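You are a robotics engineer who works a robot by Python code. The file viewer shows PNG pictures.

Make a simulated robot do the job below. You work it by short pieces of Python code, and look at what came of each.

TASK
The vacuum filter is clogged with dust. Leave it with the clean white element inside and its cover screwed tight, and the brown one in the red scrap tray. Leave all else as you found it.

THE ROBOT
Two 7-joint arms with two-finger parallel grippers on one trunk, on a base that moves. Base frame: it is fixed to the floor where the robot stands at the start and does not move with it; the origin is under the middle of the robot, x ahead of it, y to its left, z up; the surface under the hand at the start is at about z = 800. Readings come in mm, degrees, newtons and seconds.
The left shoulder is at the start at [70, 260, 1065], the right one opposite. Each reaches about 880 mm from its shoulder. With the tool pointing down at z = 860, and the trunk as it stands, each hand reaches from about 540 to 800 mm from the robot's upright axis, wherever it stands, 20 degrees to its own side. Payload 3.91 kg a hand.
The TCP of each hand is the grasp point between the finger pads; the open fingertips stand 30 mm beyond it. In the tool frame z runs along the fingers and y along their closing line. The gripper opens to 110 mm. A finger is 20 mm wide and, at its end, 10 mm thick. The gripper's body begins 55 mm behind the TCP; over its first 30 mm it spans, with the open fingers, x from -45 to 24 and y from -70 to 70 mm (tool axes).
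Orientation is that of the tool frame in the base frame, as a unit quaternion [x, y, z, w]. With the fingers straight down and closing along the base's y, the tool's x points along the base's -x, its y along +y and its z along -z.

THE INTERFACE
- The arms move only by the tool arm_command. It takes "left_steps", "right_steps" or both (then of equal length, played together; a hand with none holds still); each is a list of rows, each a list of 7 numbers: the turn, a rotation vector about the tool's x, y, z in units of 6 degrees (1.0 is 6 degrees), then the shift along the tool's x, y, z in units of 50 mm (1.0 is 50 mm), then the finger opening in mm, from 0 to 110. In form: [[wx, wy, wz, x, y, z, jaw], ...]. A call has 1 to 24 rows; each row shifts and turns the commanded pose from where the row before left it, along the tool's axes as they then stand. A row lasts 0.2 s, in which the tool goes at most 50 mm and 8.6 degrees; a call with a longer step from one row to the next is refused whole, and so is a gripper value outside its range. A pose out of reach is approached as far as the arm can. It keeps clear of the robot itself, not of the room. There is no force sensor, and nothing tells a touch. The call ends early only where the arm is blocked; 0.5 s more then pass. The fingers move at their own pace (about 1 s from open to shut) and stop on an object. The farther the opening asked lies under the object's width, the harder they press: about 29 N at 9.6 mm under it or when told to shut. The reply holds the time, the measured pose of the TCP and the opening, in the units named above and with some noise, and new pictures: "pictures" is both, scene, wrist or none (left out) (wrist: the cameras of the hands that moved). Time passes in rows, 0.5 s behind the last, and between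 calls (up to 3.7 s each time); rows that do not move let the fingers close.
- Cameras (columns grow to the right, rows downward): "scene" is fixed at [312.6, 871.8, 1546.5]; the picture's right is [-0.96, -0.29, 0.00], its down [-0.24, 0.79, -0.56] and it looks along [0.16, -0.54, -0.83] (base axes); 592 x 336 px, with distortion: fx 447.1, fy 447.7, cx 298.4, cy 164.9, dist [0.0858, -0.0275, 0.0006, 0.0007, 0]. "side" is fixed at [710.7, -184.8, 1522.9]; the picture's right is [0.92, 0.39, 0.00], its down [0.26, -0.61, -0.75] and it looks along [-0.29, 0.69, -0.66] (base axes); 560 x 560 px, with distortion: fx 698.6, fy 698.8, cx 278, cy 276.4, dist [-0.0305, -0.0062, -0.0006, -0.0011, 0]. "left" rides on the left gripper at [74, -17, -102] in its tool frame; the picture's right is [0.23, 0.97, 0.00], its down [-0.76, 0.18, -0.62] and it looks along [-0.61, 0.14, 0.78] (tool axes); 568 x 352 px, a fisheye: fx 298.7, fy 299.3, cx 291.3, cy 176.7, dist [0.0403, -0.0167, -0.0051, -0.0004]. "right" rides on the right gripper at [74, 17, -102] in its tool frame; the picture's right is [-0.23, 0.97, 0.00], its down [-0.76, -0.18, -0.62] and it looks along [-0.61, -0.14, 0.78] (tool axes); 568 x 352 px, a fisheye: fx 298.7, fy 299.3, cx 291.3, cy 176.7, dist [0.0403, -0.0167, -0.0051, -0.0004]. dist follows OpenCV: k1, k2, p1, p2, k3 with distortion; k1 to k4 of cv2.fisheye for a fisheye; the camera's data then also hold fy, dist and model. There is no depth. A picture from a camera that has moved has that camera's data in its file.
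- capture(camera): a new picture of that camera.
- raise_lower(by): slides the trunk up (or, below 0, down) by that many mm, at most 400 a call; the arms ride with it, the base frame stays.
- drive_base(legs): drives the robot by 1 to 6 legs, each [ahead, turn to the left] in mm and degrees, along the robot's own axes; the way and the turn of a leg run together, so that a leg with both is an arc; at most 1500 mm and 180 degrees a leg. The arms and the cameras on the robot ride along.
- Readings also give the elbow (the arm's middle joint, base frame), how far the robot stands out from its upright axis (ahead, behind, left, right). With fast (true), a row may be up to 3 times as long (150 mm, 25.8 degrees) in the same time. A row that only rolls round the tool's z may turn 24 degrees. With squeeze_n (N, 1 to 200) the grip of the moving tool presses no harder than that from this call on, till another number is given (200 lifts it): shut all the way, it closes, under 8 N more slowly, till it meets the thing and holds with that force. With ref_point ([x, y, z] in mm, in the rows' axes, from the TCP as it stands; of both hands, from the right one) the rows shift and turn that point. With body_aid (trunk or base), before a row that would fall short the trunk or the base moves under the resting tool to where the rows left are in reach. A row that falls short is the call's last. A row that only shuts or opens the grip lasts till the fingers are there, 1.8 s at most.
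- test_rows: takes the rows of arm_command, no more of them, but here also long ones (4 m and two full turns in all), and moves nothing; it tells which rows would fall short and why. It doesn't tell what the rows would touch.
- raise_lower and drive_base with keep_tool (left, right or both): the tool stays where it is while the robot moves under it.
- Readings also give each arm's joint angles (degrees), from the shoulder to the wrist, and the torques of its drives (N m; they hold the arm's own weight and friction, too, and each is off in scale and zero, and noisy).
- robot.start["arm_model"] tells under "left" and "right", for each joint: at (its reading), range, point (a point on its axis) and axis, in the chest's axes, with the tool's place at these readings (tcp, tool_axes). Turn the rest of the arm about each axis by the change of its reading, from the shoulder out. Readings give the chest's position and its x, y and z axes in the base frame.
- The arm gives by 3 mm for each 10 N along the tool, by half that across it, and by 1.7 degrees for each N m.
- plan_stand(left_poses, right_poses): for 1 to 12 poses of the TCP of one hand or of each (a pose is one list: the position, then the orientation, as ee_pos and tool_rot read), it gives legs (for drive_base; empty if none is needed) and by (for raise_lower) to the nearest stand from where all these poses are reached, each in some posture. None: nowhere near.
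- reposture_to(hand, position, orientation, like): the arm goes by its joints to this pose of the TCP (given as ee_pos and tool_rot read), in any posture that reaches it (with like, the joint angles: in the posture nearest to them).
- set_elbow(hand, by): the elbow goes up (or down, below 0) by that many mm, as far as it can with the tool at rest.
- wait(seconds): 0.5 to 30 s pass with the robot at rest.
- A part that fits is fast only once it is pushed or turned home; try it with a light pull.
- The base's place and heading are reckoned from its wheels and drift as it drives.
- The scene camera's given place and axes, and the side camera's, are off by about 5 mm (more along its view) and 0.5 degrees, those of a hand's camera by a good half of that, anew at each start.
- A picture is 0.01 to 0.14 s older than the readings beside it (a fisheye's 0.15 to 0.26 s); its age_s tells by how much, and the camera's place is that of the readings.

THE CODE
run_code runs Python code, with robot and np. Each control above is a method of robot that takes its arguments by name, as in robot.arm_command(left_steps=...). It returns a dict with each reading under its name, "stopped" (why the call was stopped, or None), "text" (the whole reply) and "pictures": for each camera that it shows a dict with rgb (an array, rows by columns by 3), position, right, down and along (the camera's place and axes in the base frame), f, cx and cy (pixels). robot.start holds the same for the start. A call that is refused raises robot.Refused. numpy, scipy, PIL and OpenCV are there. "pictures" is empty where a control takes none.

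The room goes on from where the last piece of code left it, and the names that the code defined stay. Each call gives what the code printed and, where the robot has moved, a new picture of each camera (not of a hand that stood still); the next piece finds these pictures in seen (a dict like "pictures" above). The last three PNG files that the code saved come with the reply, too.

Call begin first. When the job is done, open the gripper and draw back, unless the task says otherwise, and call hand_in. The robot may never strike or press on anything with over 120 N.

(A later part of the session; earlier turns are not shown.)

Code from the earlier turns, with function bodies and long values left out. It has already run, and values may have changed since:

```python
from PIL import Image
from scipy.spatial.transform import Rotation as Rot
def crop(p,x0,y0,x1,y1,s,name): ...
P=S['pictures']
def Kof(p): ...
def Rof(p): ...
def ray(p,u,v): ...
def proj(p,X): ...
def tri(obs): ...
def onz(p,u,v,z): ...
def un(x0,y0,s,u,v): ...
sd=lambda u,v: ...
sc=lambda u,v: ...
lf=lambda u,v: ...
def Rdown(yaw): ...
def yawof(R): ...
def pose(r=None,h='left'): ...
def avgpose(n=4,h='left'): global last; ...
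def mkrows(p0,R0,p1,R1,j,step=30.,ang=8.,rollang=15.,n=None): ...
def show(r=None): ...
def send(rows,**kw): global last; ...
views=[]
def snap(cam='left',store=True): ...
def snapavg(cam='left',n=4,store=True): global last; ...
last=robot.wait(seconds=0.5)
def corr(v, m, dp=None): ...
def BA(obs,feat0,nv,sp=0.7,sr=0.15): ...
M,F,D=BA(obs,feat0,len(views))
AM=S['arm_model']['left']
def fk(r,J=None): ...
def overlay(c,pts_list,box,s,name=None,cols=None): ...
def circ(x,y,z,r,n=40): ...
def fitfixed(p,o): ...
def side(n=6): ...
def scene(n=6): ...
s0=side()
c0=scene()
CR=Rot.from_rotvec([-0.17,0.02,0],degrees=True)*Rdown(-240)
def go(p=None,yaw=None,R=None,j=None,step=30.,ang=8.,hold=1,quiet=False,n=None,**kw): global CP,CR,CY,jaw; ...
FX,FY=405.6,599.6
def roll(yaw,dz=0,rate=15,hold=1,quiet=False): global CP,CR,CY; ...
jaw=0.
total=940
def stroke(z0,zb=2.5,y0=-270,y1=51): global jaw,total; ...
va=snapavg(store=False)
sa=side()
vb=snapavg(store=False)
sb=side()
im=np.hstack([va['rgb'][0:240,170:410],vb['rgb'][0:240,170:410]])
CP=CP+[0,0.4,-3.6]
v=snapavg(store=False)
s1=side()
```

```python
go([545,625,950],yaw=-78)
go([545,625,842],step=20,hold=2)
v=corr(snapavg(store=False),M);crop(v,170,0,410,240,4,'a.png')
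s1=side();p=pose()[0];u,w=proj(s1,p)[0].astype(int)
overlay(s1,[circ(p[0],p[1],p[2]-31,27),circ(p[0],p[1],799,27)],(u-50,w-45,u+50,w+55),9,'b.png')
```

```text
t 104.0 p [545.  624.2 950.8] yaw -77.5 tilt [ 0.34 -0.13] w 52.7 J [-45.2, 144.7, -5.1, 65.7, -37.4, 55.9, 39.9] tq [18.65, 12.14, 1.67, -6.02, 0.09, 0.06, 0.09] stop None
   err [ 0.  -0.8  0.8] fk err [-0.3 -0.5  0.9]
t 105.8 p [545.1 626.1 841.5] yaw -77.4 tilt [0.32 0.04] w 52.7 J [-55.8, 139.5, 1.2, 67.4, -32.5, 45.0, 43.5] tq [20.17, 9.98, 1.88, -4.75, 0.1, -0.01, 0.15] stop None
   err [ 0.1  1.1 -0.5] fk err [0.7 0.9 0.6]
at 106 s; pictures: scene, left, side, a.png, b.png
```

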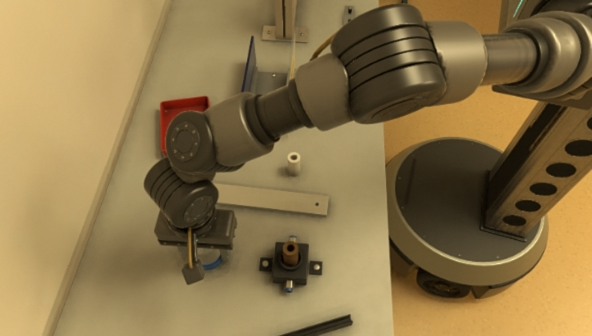

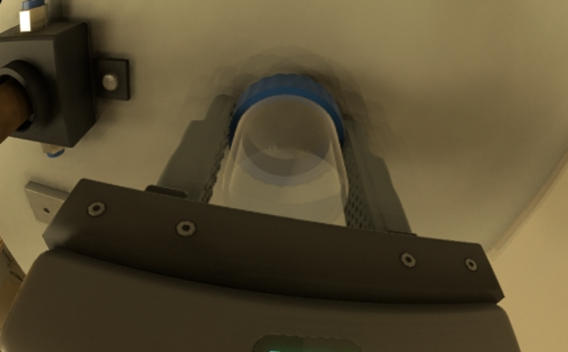

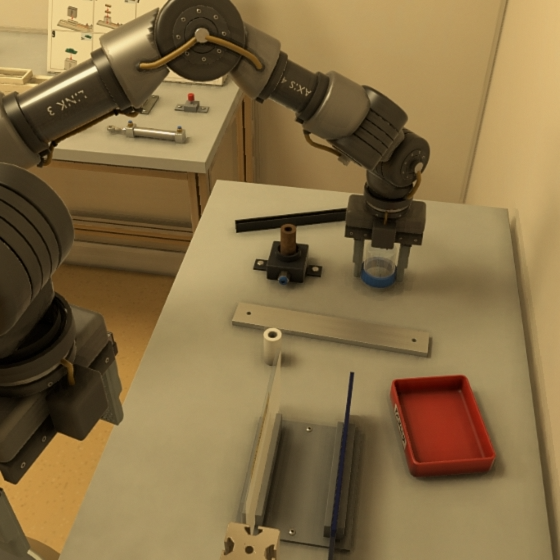

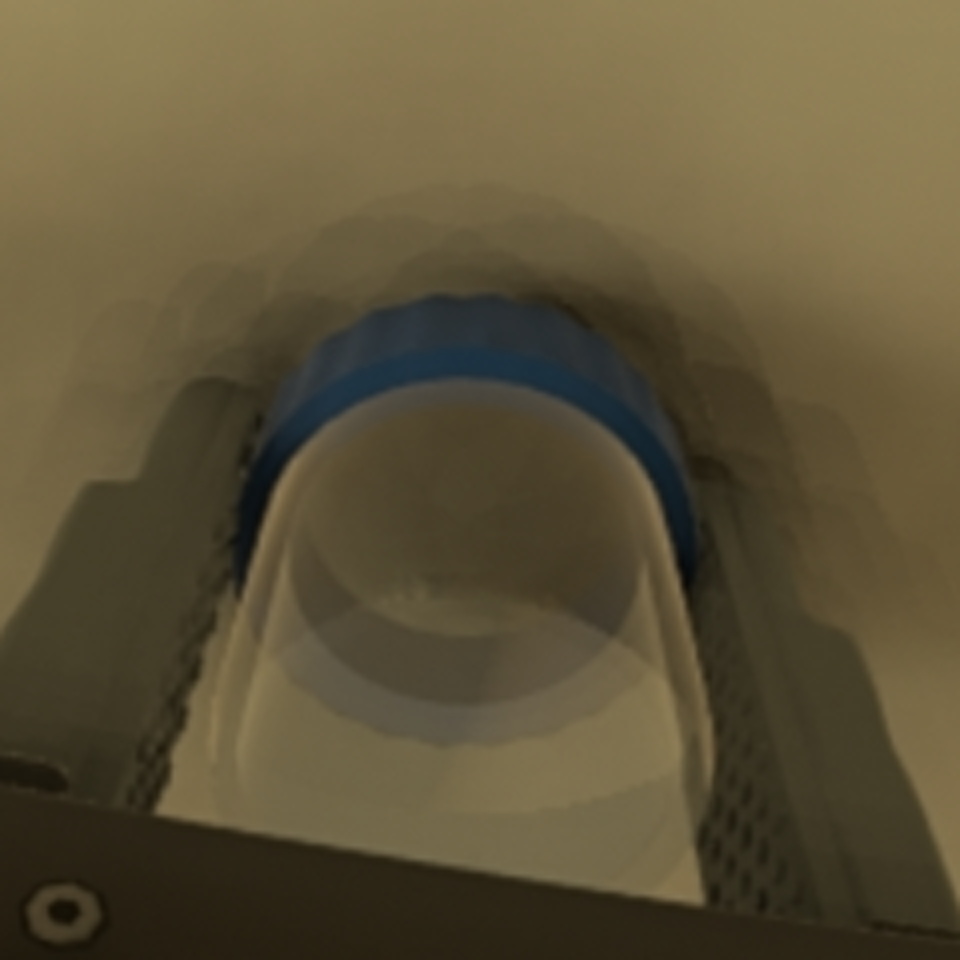

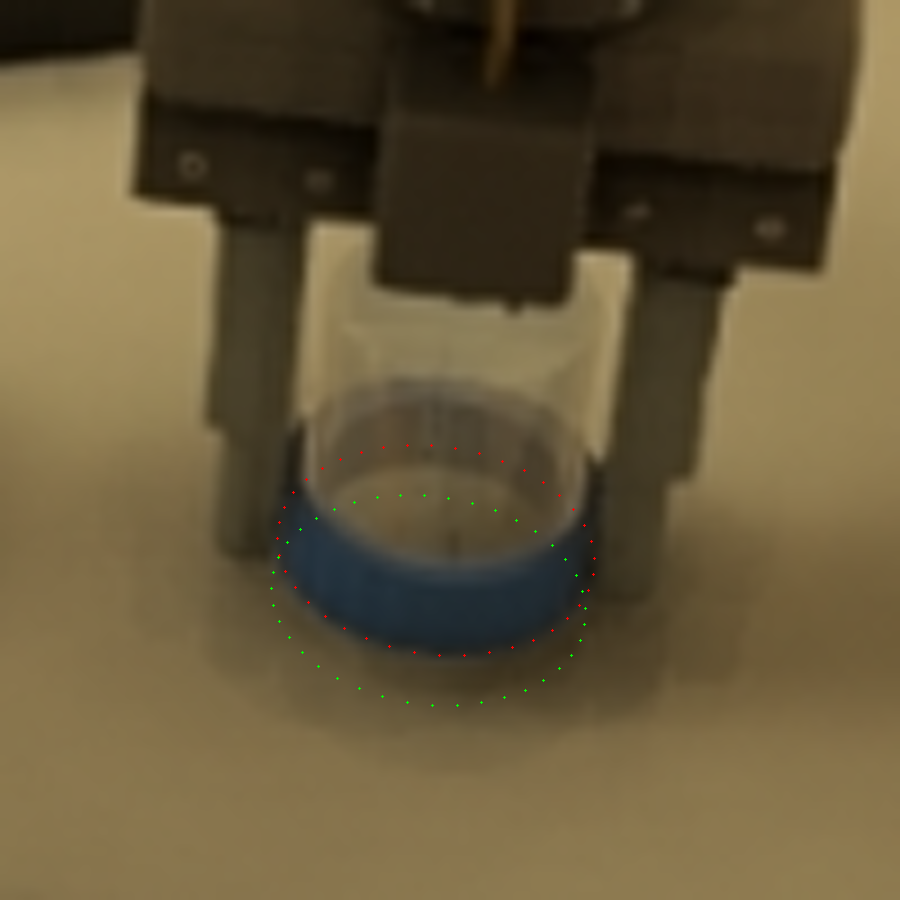

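```python
def tq(n=3):
    global last
    t=[last['left_joint torques']]
    for i in range(n-1):
        last=robot.wait(seconds=0.5);t.append(last['left_joint torques'])
    return np.mean(t,0)
def jac(r=None):
    r=r or last;J=r['left_joint angles'];T=np.eye(4);ax=[];pt=[]
    for j in range(7):
        a=np.array(AM['axis'][j]);p=np.array(AM['point'][j]);ax.append(T[:3,:3]@a);pt.append(T[:3,:3]@p+T[:3,3])
        R=Rot.from_rotvec(a/np.linalg.norm(a)*(J[j]-AM['at'][j]),degrees=True).as_matrix()
        E=np.eye(4);E[:3,:3]=R;E[:3,3]=p-R@p;T=T@E
    tcp=T[:3,:3]@AM['tcp']+T[:3,3]+[0,0,-25]
    return np.array([np.cross(a,(tcp-p)/1000) for a,p in zip(ax,pt)])
def force(t,t0):  # force of the world on the tool
    Jm=jac();w=np.array([1,1,1,1,2,2,0.])
    return -np.linalg.lstsq(Jm*w[:,None],(np.array(t)-t0)*w,rcond=None)[0]
go([545,625,836],quiet=True);t0=tq()
for z in (834,832.5,831,829.5,828):
    go([545,625,z],quiet=True);f=force(tq(),t0)
    print(z,pose()[0],fk(last)[0].round(1),f.round(1))
    if f[2]>3: break
```

```text
834 [545.6 625.7 835.2] [545.7 625.6 834.5] [-0.2 -0.2  0.5]
832.5 [544.5 626.3 833. ] [545.7 626.  833.1] [-0.1 -0.2  0.4]
831 [545.6 625.6 830.7] [546.2 625.7 832. ] [-0.1 -0.5  0.4]
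829.5 [543.6 626.7 829.3] [545.1 626.2 830.5] [-0.4  0.   1.4]
828 [543.6 626.6 829.3] [545.4 627.  830.4] [-0.3  2.   5. ]
at 115 s; pictures: scene, left, side
```

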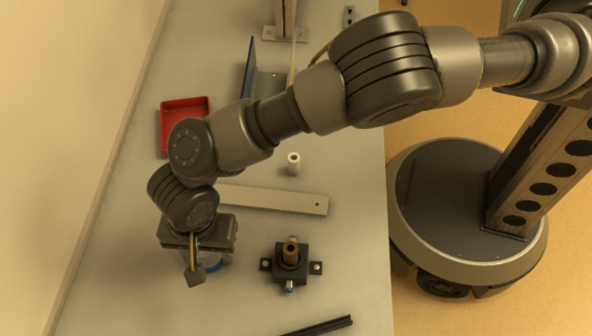

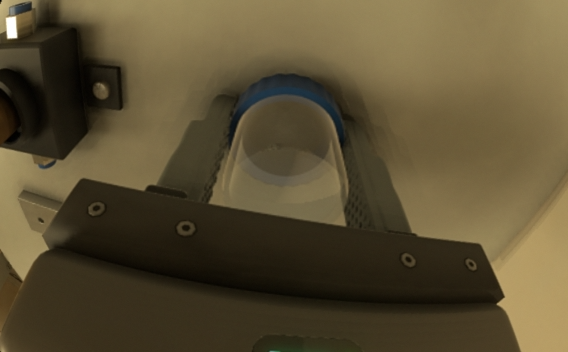

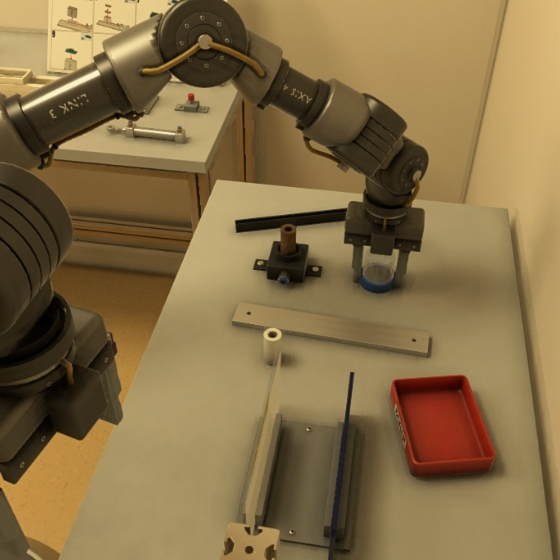

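```python
def grip(j,hold=1,**kw):
    global jaw
    jaw=float(j);send([[0,0,0,0,0,0,jaw]],**kw)
    if hold: send([[0,0,0,0,0,0,jaw]]*hold)
    show()
go([545,625,829.8],quiet=True)
grip(76)
vcov0=snapavg(store=False)
go([545,625,935],step=20)
vcov1=snapavg(store=False)
go([FX,FY,935],j=50,hold=2)
v=corr(snapavg(),M);overlay(v,[circ(FX,FY,877,12),circ(FX,FY,877,6)],(190,0,390,200),5,'a.png')
crop(vcov0,170,40,410,240,4,'b.png')
```

```text
t 116.8 p [543.5 626.3 829.2] yaw -77.7 tilt [0. 0.] w 76.0 J [-57.2, 139.2, 1.8, 67.3, -31.9, 44.3, 43.7] tq [19.34, 8.87, 1.75, -4.72, -0.03, 0.05, 0.22] stop None
t 118.7 p [545.6 625.9 934.9] yaw -77.7 tilt [0.16 0.02] w 76.1 J [-46.7, 143.8, -4.0, 65.7, -37.3, 54.6, 39.9] tq [18.32, 12.12, 1.97, -5.86, 0.2, 0.04, 0.19] stop None
   err [ 0.6  0.9 -0.1] fk err [-0.2  0.9  0.3]
t 120.4 p [405.5 597.2 935.2] yaw -77.7 tilt [0.16 0.02] w 50.1 J [-18.6, 134.2, -11.6, 100.8, -46.6, 34.4, 40.2] tq [11.34, 17.31, 4.78, -4.42, 0.15, 0.1, 0.17] stop None
   err [-0.1 -2.4  0.2] fk err [ 0.  -1.5 -0.2]
at 120 s; pictures: scene, left, side, a.png, b.png
```

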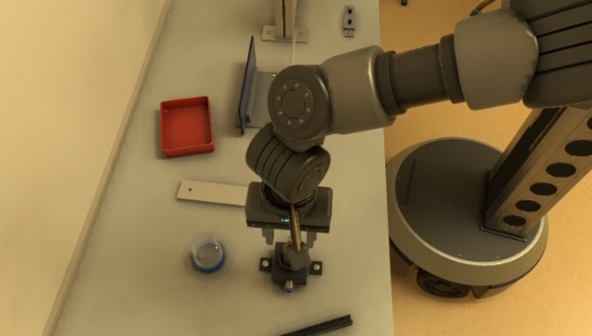

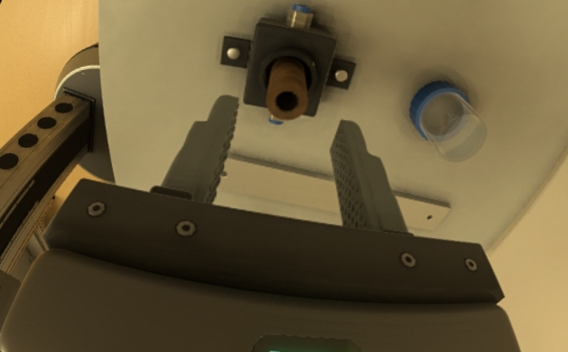

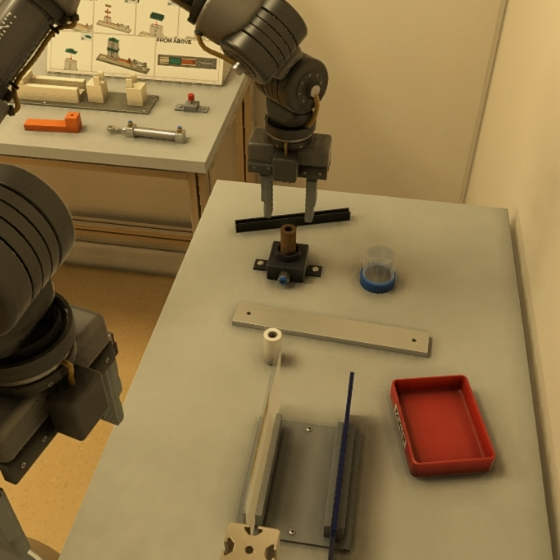

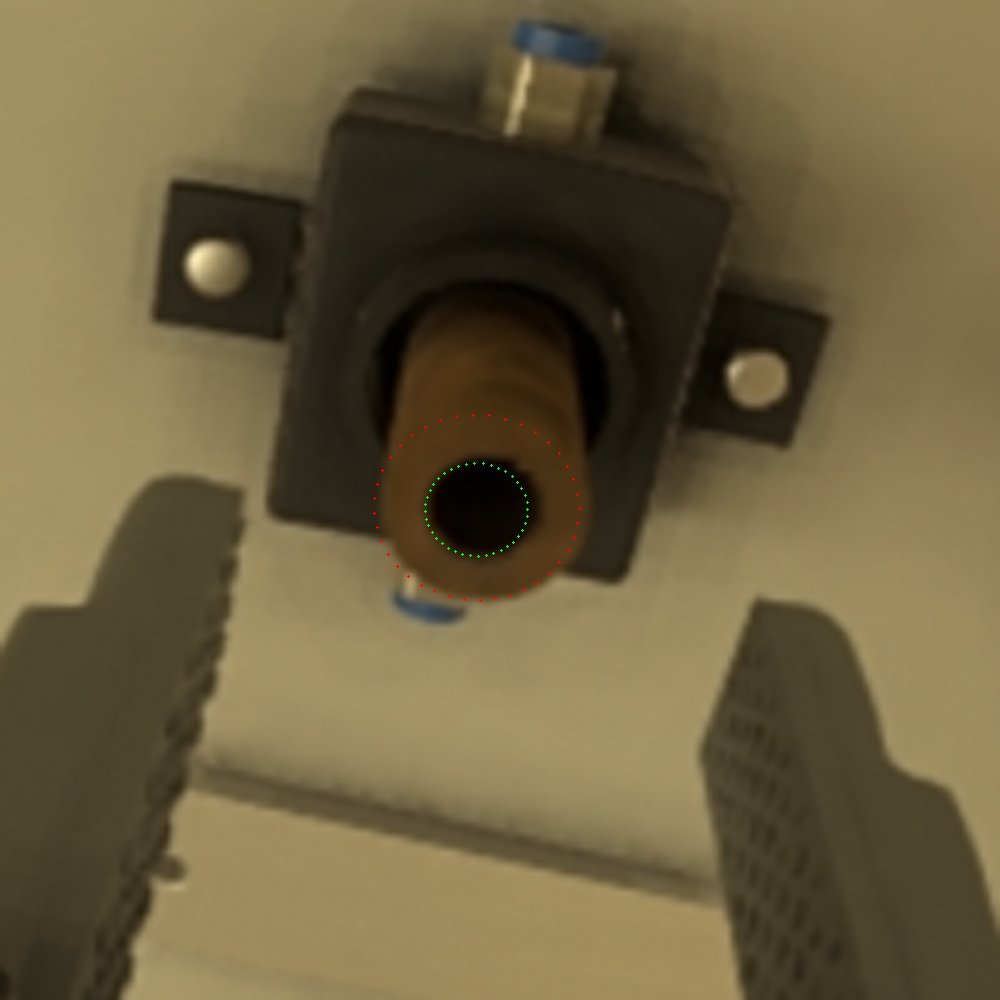

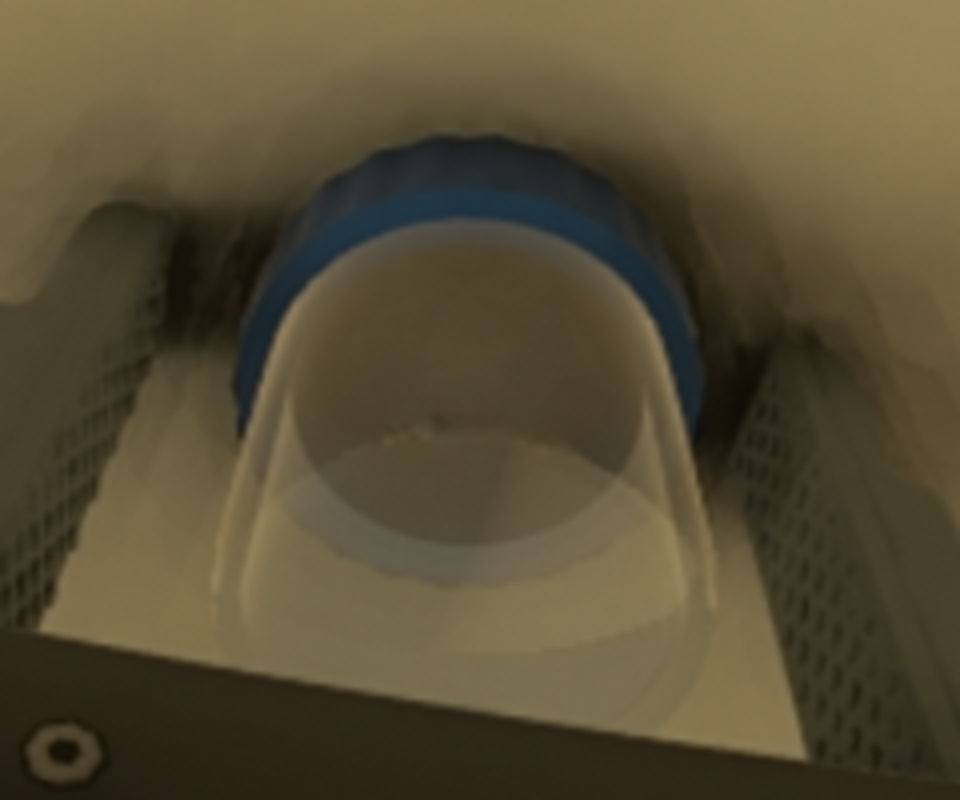

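```python
go([FX,FY+0.6,905],step=15)
go([FX,FY+0.6,880],step=12,hold=2)
v=corr(snapavg(),M);p,R=pose()
overlay(v,[circ(FX,FY,877,12),circ(FX,FY,877,6),circ(p[0],p[1],877,12)],(190,20,390,220),5,'a.png')
s1=side()
print('guard corners',tri([(s0,283,347),(c0,287,140)]))
crop(s0,220,310,380,560,4,'b.png');crop(c0,220,0,340,190,5,'c.png')
```

```text
t 121.5 p [405.9 600.6 904.8] yaw -77.7 tilt [0. 0.] w 50.1 J [-21.5, 131.9, -11.0, 101.2, -45.2, 30.9, 40.8] tq [12.53, 16.18, 4.4, -3.34, 0.16, -0.04, 0.22] stop None
   err [ 0.3  0.4 -0.2] fk err [0.7 0.  0.4]
t 122.5 p [406.6 600.6 878.8] yaw -77.7 tilt [ 0.09 -0.07] w 50.1 J [-24.3, 130.0, -10.4, 101.6, -43.9, 27.9, 41.3] tq [12.98, 16.3, 4.48, -3.45, 0.07, -0.03, 0.17] stop None
   err [ 1.   0.4 -1.2] fk err [-0.6  0.3 -0.7]
guard corners (array([481.3, 388.2, 860. ]), [2.6, 2.6])
at 123 s; pictures: scene, left, side, a.png, b.png, c.png
```

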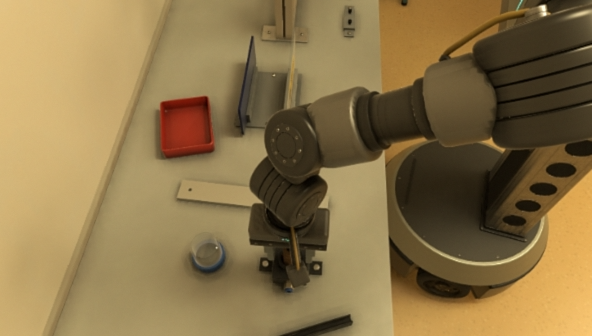

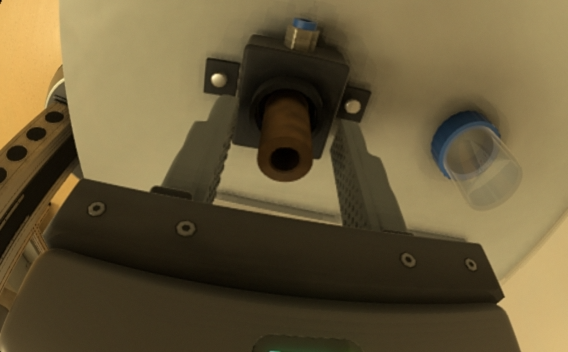

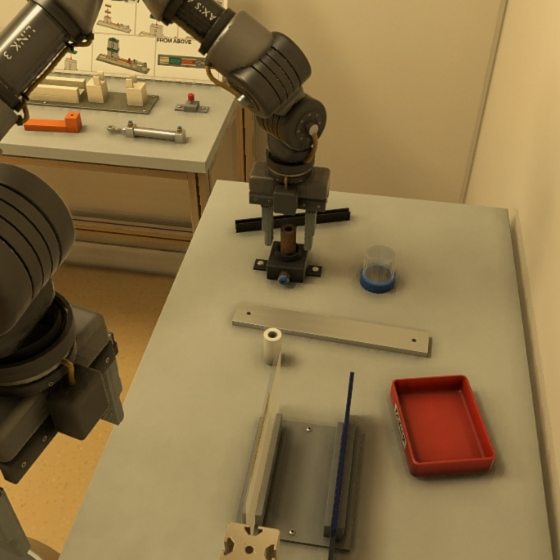

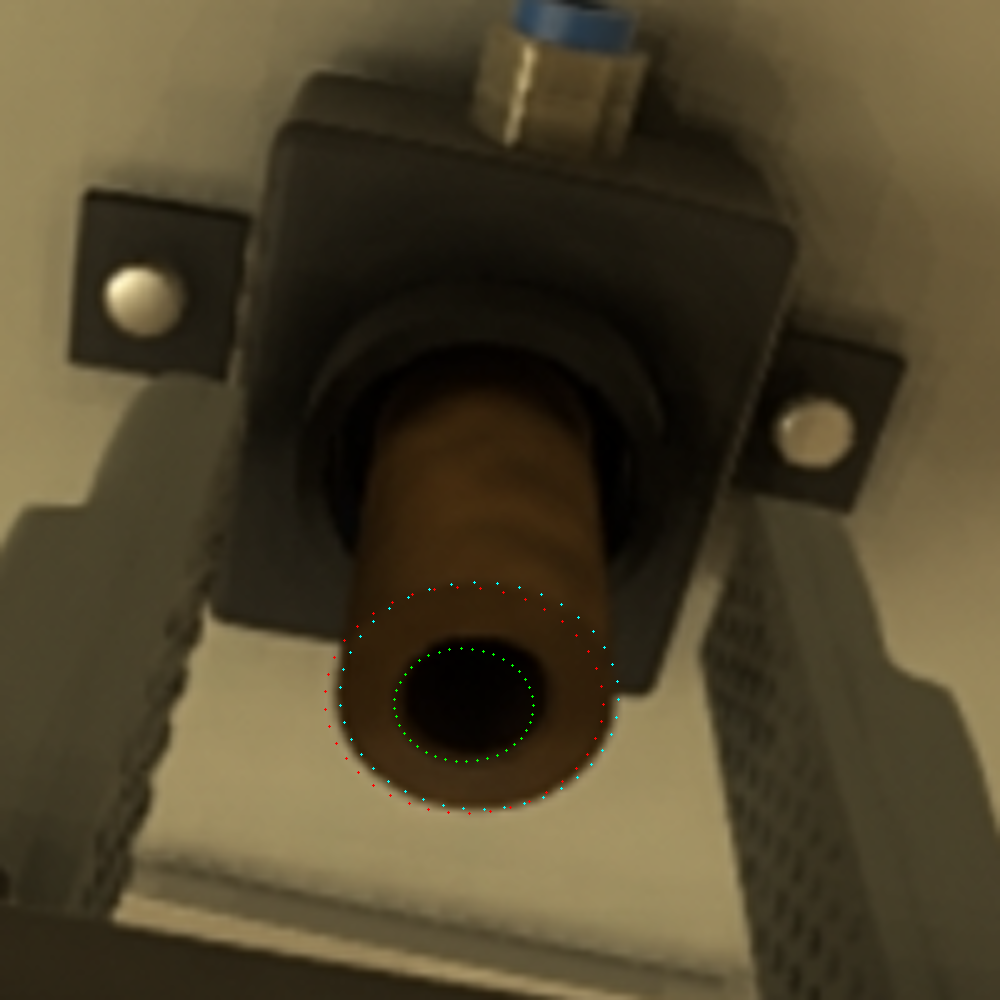

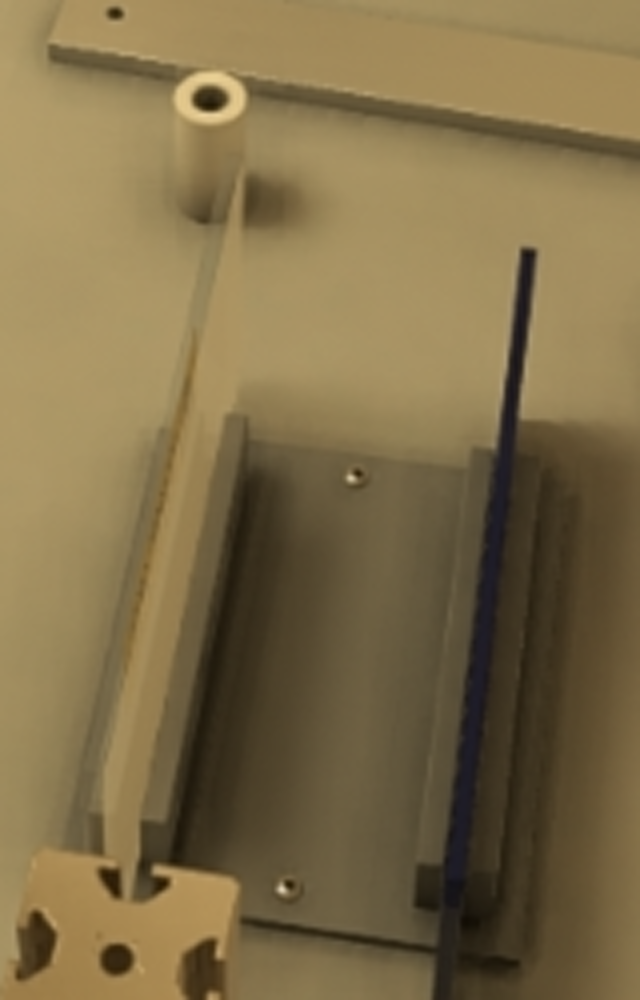

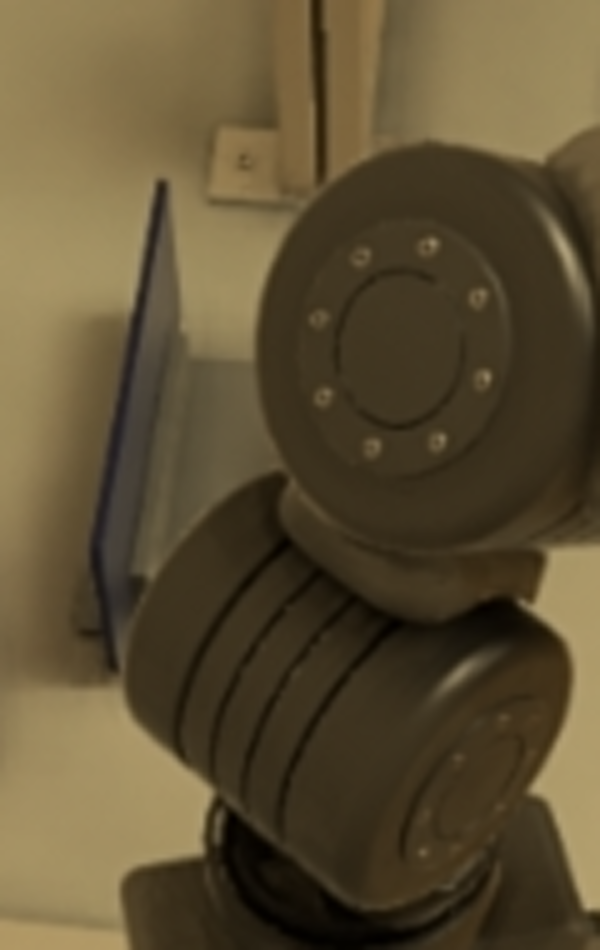

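```python
ref_open=snapavg(n=8,store=False)
t0=tq()
grip(0,hold=3,squeeze_n=18)
ref_seat=snapavg(n=8,store=False);ref_side=side(10)
print(force(tq(),t0).round(1))
refs={}
for z in (882,884,887,890,895,902):
    go([FX,FY+0.6,z],quiet=True,step=4);f=force(tq(2),t0)
    print(z,pose()[0],fk(last)[0].round(1),f.round(1),last['left_grip_width'])
    refs[z]=snapavg(store=False)
    if f[2]<-14: break
im=np.hstack([ref_seat['rgb'][0:220,190:390],refs[z]['rgb'][0:220,190:390]]);crop(im,0,0,400,220,3.5,'a.png')
overlay(side(),[],(238,185,338,295),8,'b.png')
```

```text
t 125.6 p [405.  600.  878.7] yaw -77.7 tilt [ 0.09 -0.07] w 23.5 J [-24.2, 129.9, -10.3, 101.6, -43.9, 27.9, 41.3] tq [12.19, 16.5, 4.32, -3.07, 0.09, 0.01, 0.2] stop None
[-0.1 -0.4  1. ]
882 [405.4 600.  882.2] [405.4 599.6 882. ] [-0.2 -0.4 -0.7] 23.5
884 [406.1 600.2 882.8] [405.4 600.3 883.7] [-0.5 -0.3 -0. ] 23.5
887 [406.7 599.7 885.3] [405.2 600.5 886.6] [-0.6 -0.9 -0.8] 23.5
890 [405.3 600.8 889.8] [405.7 600.2 889.9] [-0.4 -0.3 -0.1] 23.5
895 [405.4 599.6 894.5] [405.6 600.1 895.7] [-1.  -1.   0.4] 23.5
902 [405.2 600.2 900.9] [406.2 599.7 902.5] [-1.6  1.1 -0.4] 23.5
at 133 s; pictures: scene, left, side, a.png, b.png
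```

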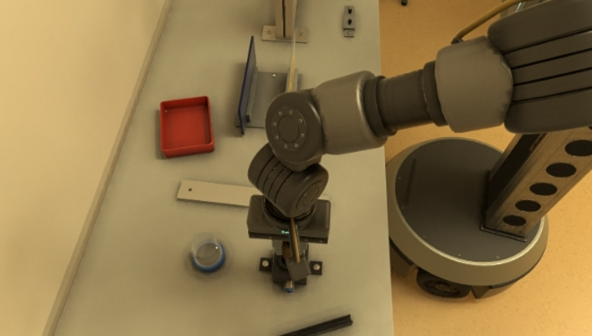

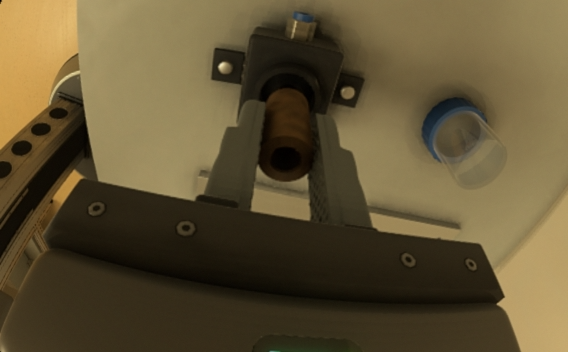

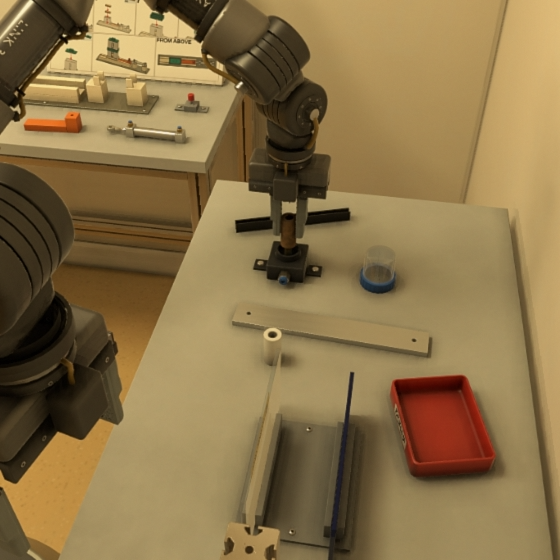

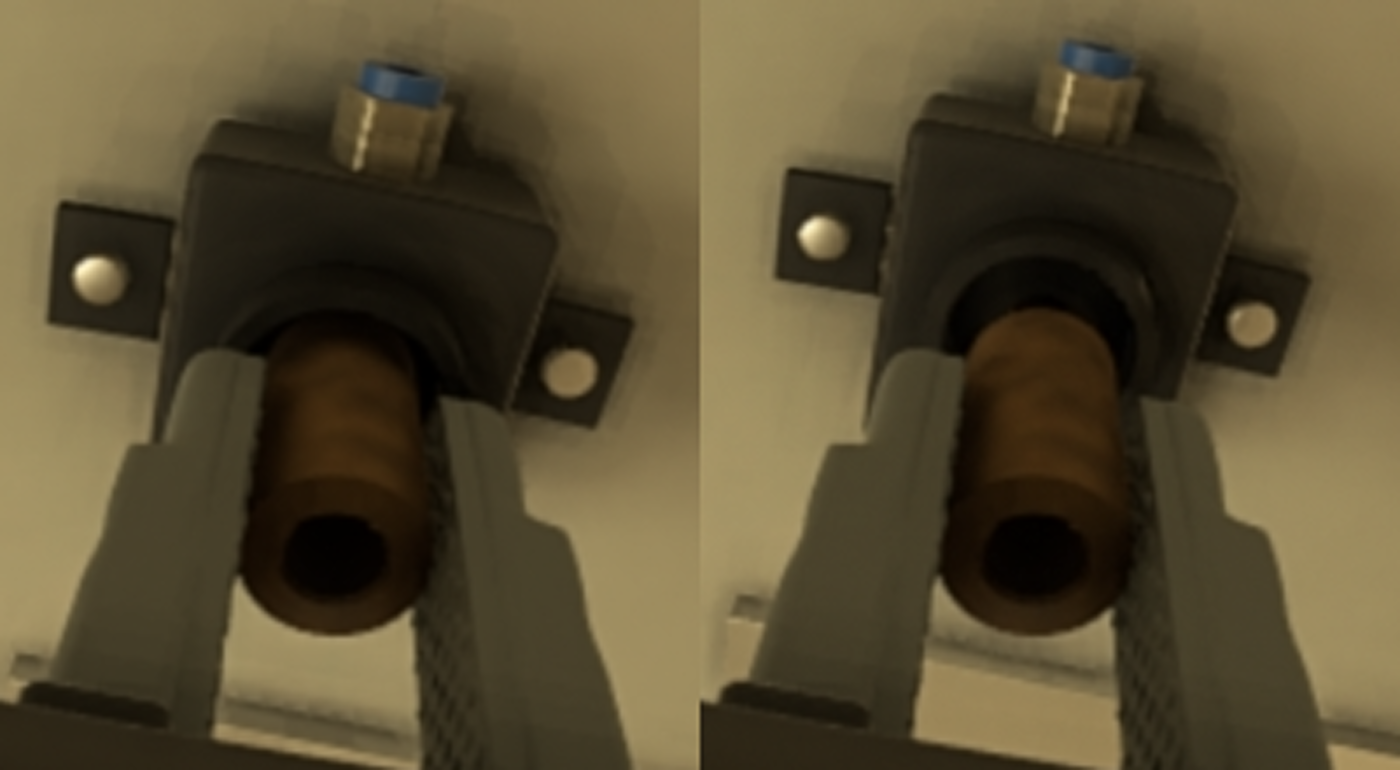

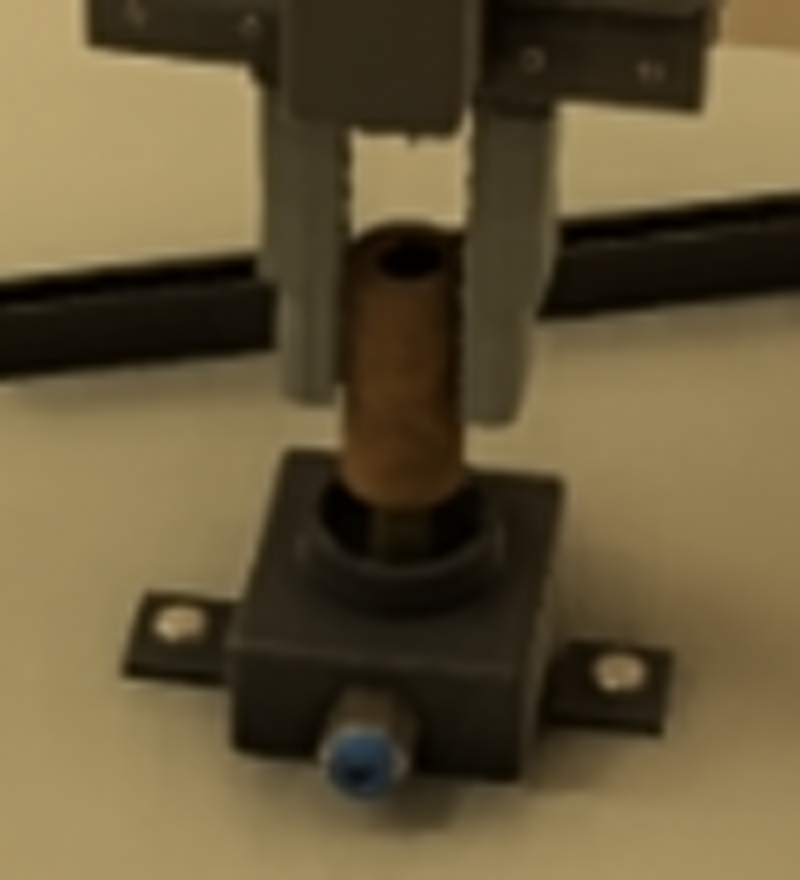

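```python
for z in (910,920,930):
    go([FX,FY+0.6,z],quiet=True,step=5);refs[z]=snapavg(store=False)
go([FX,FY+0.6,960],step=15)
s1=side();overlay(s1,[circ(FX,FY,850,5.5),circ(FX,FY,837,16.5)],(238,185,338,295),8,'a.png')
c1=scene()
crop(s1,375,360,515,490,6,'b.png');crop(c1,145,85,235,170,8,'c.png')
```

```text
t 136.8 p [406.5 600.5 958.9] yaw -77.5 tilt [ 0.09 -0.07] w 23.5 J [-16.7, 135.8, -11.6, 99.1, -48.8, 37.8, 38.4] tq [11.26, 17.52, 4.59, -4.57, 0.13, 0.09, 0.18] stop None
   err [ 0.9  0.3 -1.1] fk err [0.3 0.7 0.1]
at 137 s; pictures: scene, left, side, a.png, b.png, c.png
```

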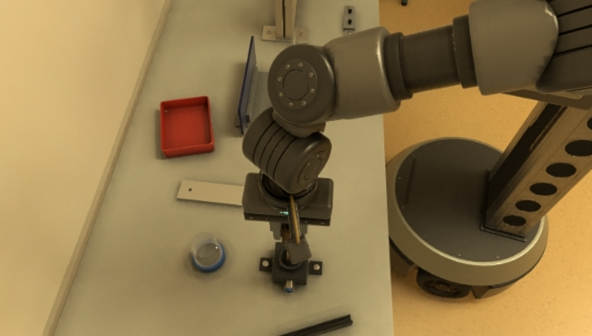

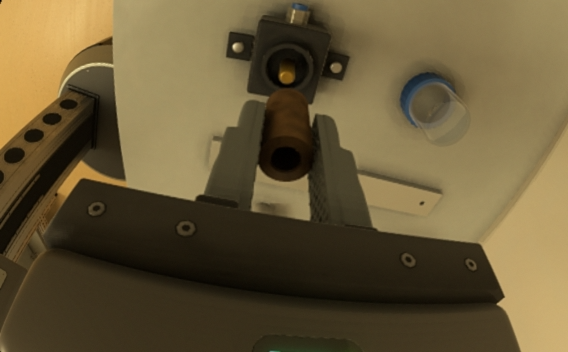

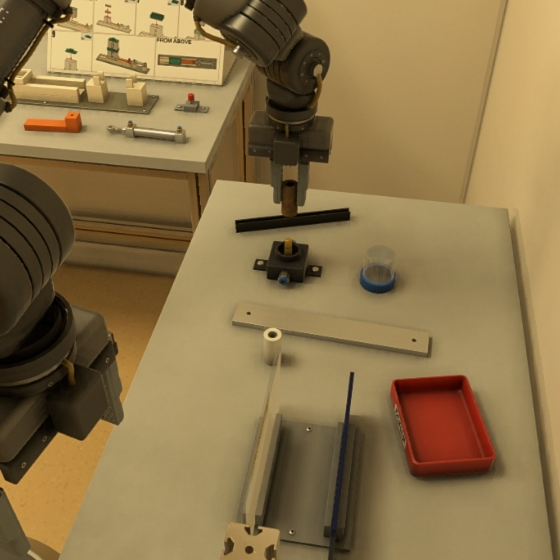

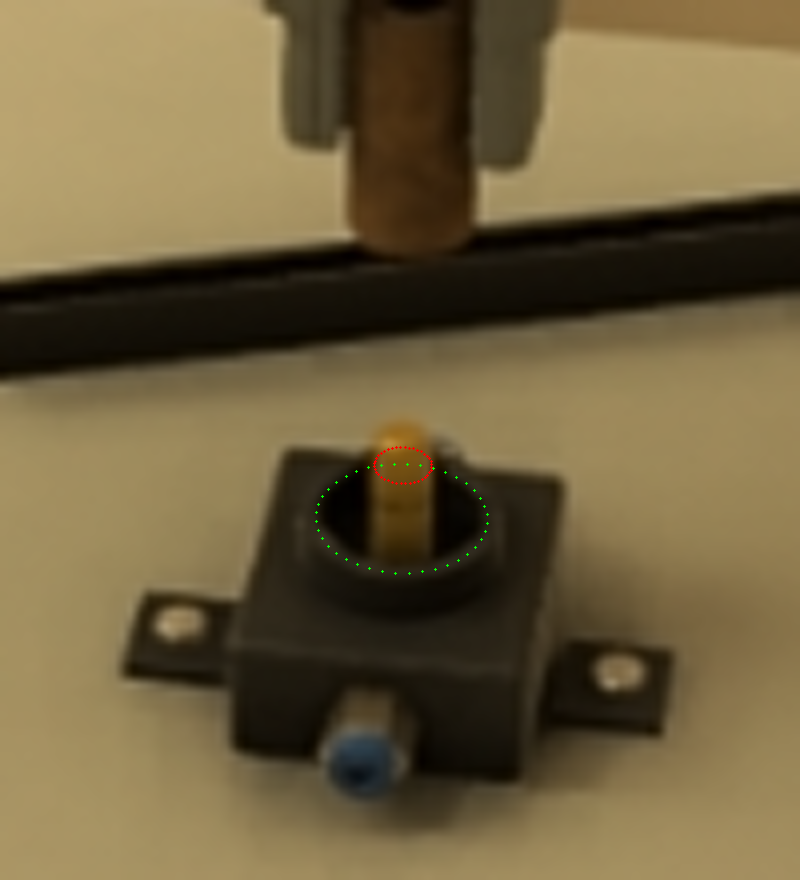

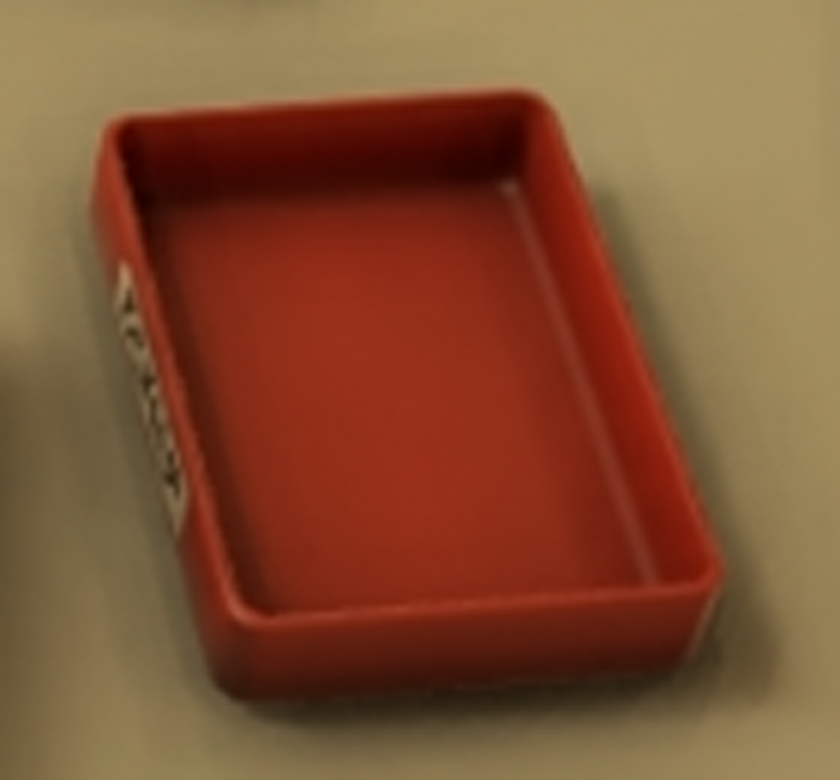

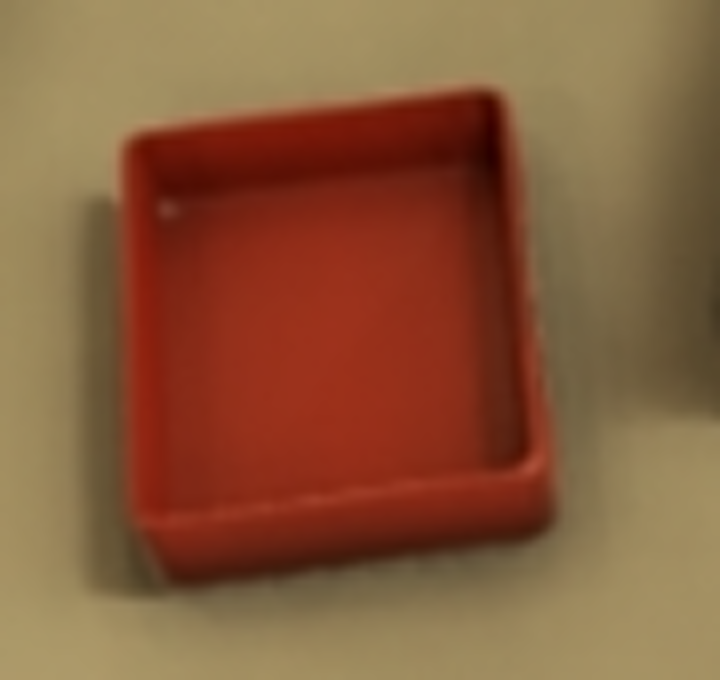

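```python
A=lambda u,v:(s1,*un(375,360,6,u,v));B=lambda u,v:(c1,*un(145,85,8,u,v))
cs=[tri([A(108,118),B(548,468)]),tri([A(545,90),B(138,523)]),tri([A(722,582),B(124,137)]),tri([A(238,625),B(503,87)])]
for c in cs: print(c)
TC=np.mean([c[0] for c in cs],0);print(TC)
print('blue top near',tri([(s0,*un(220,310,4,528,248)),(c0,*un(220,0,5,96,545))]))
print('blue top far',tri([(s0,*un(220,310,4,455,895)),(c0,*un(220,0,5,161,181))]))
crop(views[1],0,50,150,200,6,'a.png');crop(views[0],40,60,280,220,5,'b.png');crop(P['scene'],225,20,325,160,7,'c.png')
for yw in (-78,-65,25):
    rows=mkrows(CP,CR,[TC[0],TC[1],960],Rdown(yw),0,step=50,ang=8.5)
    rows+=mkrows(np.array([TC[0],TC[1],960]),Rdown(yw),[TC[0],TC[1],855],Rdown(yw),0,step=50)
    print(yw,robot.test_rows(left_steps=rows)['text'])
```

```text
(array([623.6, 416.7, 831.2]), [1.0, 1.0])
(array([709.6, 461.2, 831.9]), [0.2, 0.2])
(array([767.2, 350.5, 832.7]), [1.0, 1.0])
(array([682. , 304.7, 832.2]), [0.3, 0.3])
[695.6   383.275 832.   ]
blue top near (array([582.9, 361.9, 886.8]), [0.3, 0.3])
blue top far (array([630.8, 159.8, 885.5]), [0.2, 0.2])
-78 left hand would fall short: row 6, 7, 8 (row 6: joint 2, 5 at its end (1 is at the shoulder); short by 21.0 mm and 0.0 degrees; another posture of the arm reaches the last pose; with body_aid the robot looks for a place from which the rows are in reach)
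-65 left hand would fall short: row 6, 7, 8 (row 6: joint 2, 5 at its end (1 is at the shoulder); short by 21.0 mm and 1.0 degrees; another posture of the arm reaches the last pose; with body_aid the robot looks for a place from which the rows are in reach)
25 left hand would fall short: row 10, 11, 12, 13 (row 10: joint 2, 5 at its end (1 is at the shoulder); short by 26.0 mm and 7.0 degrees; another posture of the arm reaches the last pose; with body_aid the robot looks for a place from which the rows are in reach)
at 137 s; pictures: scene, side, a.png, b.png, c.png
```

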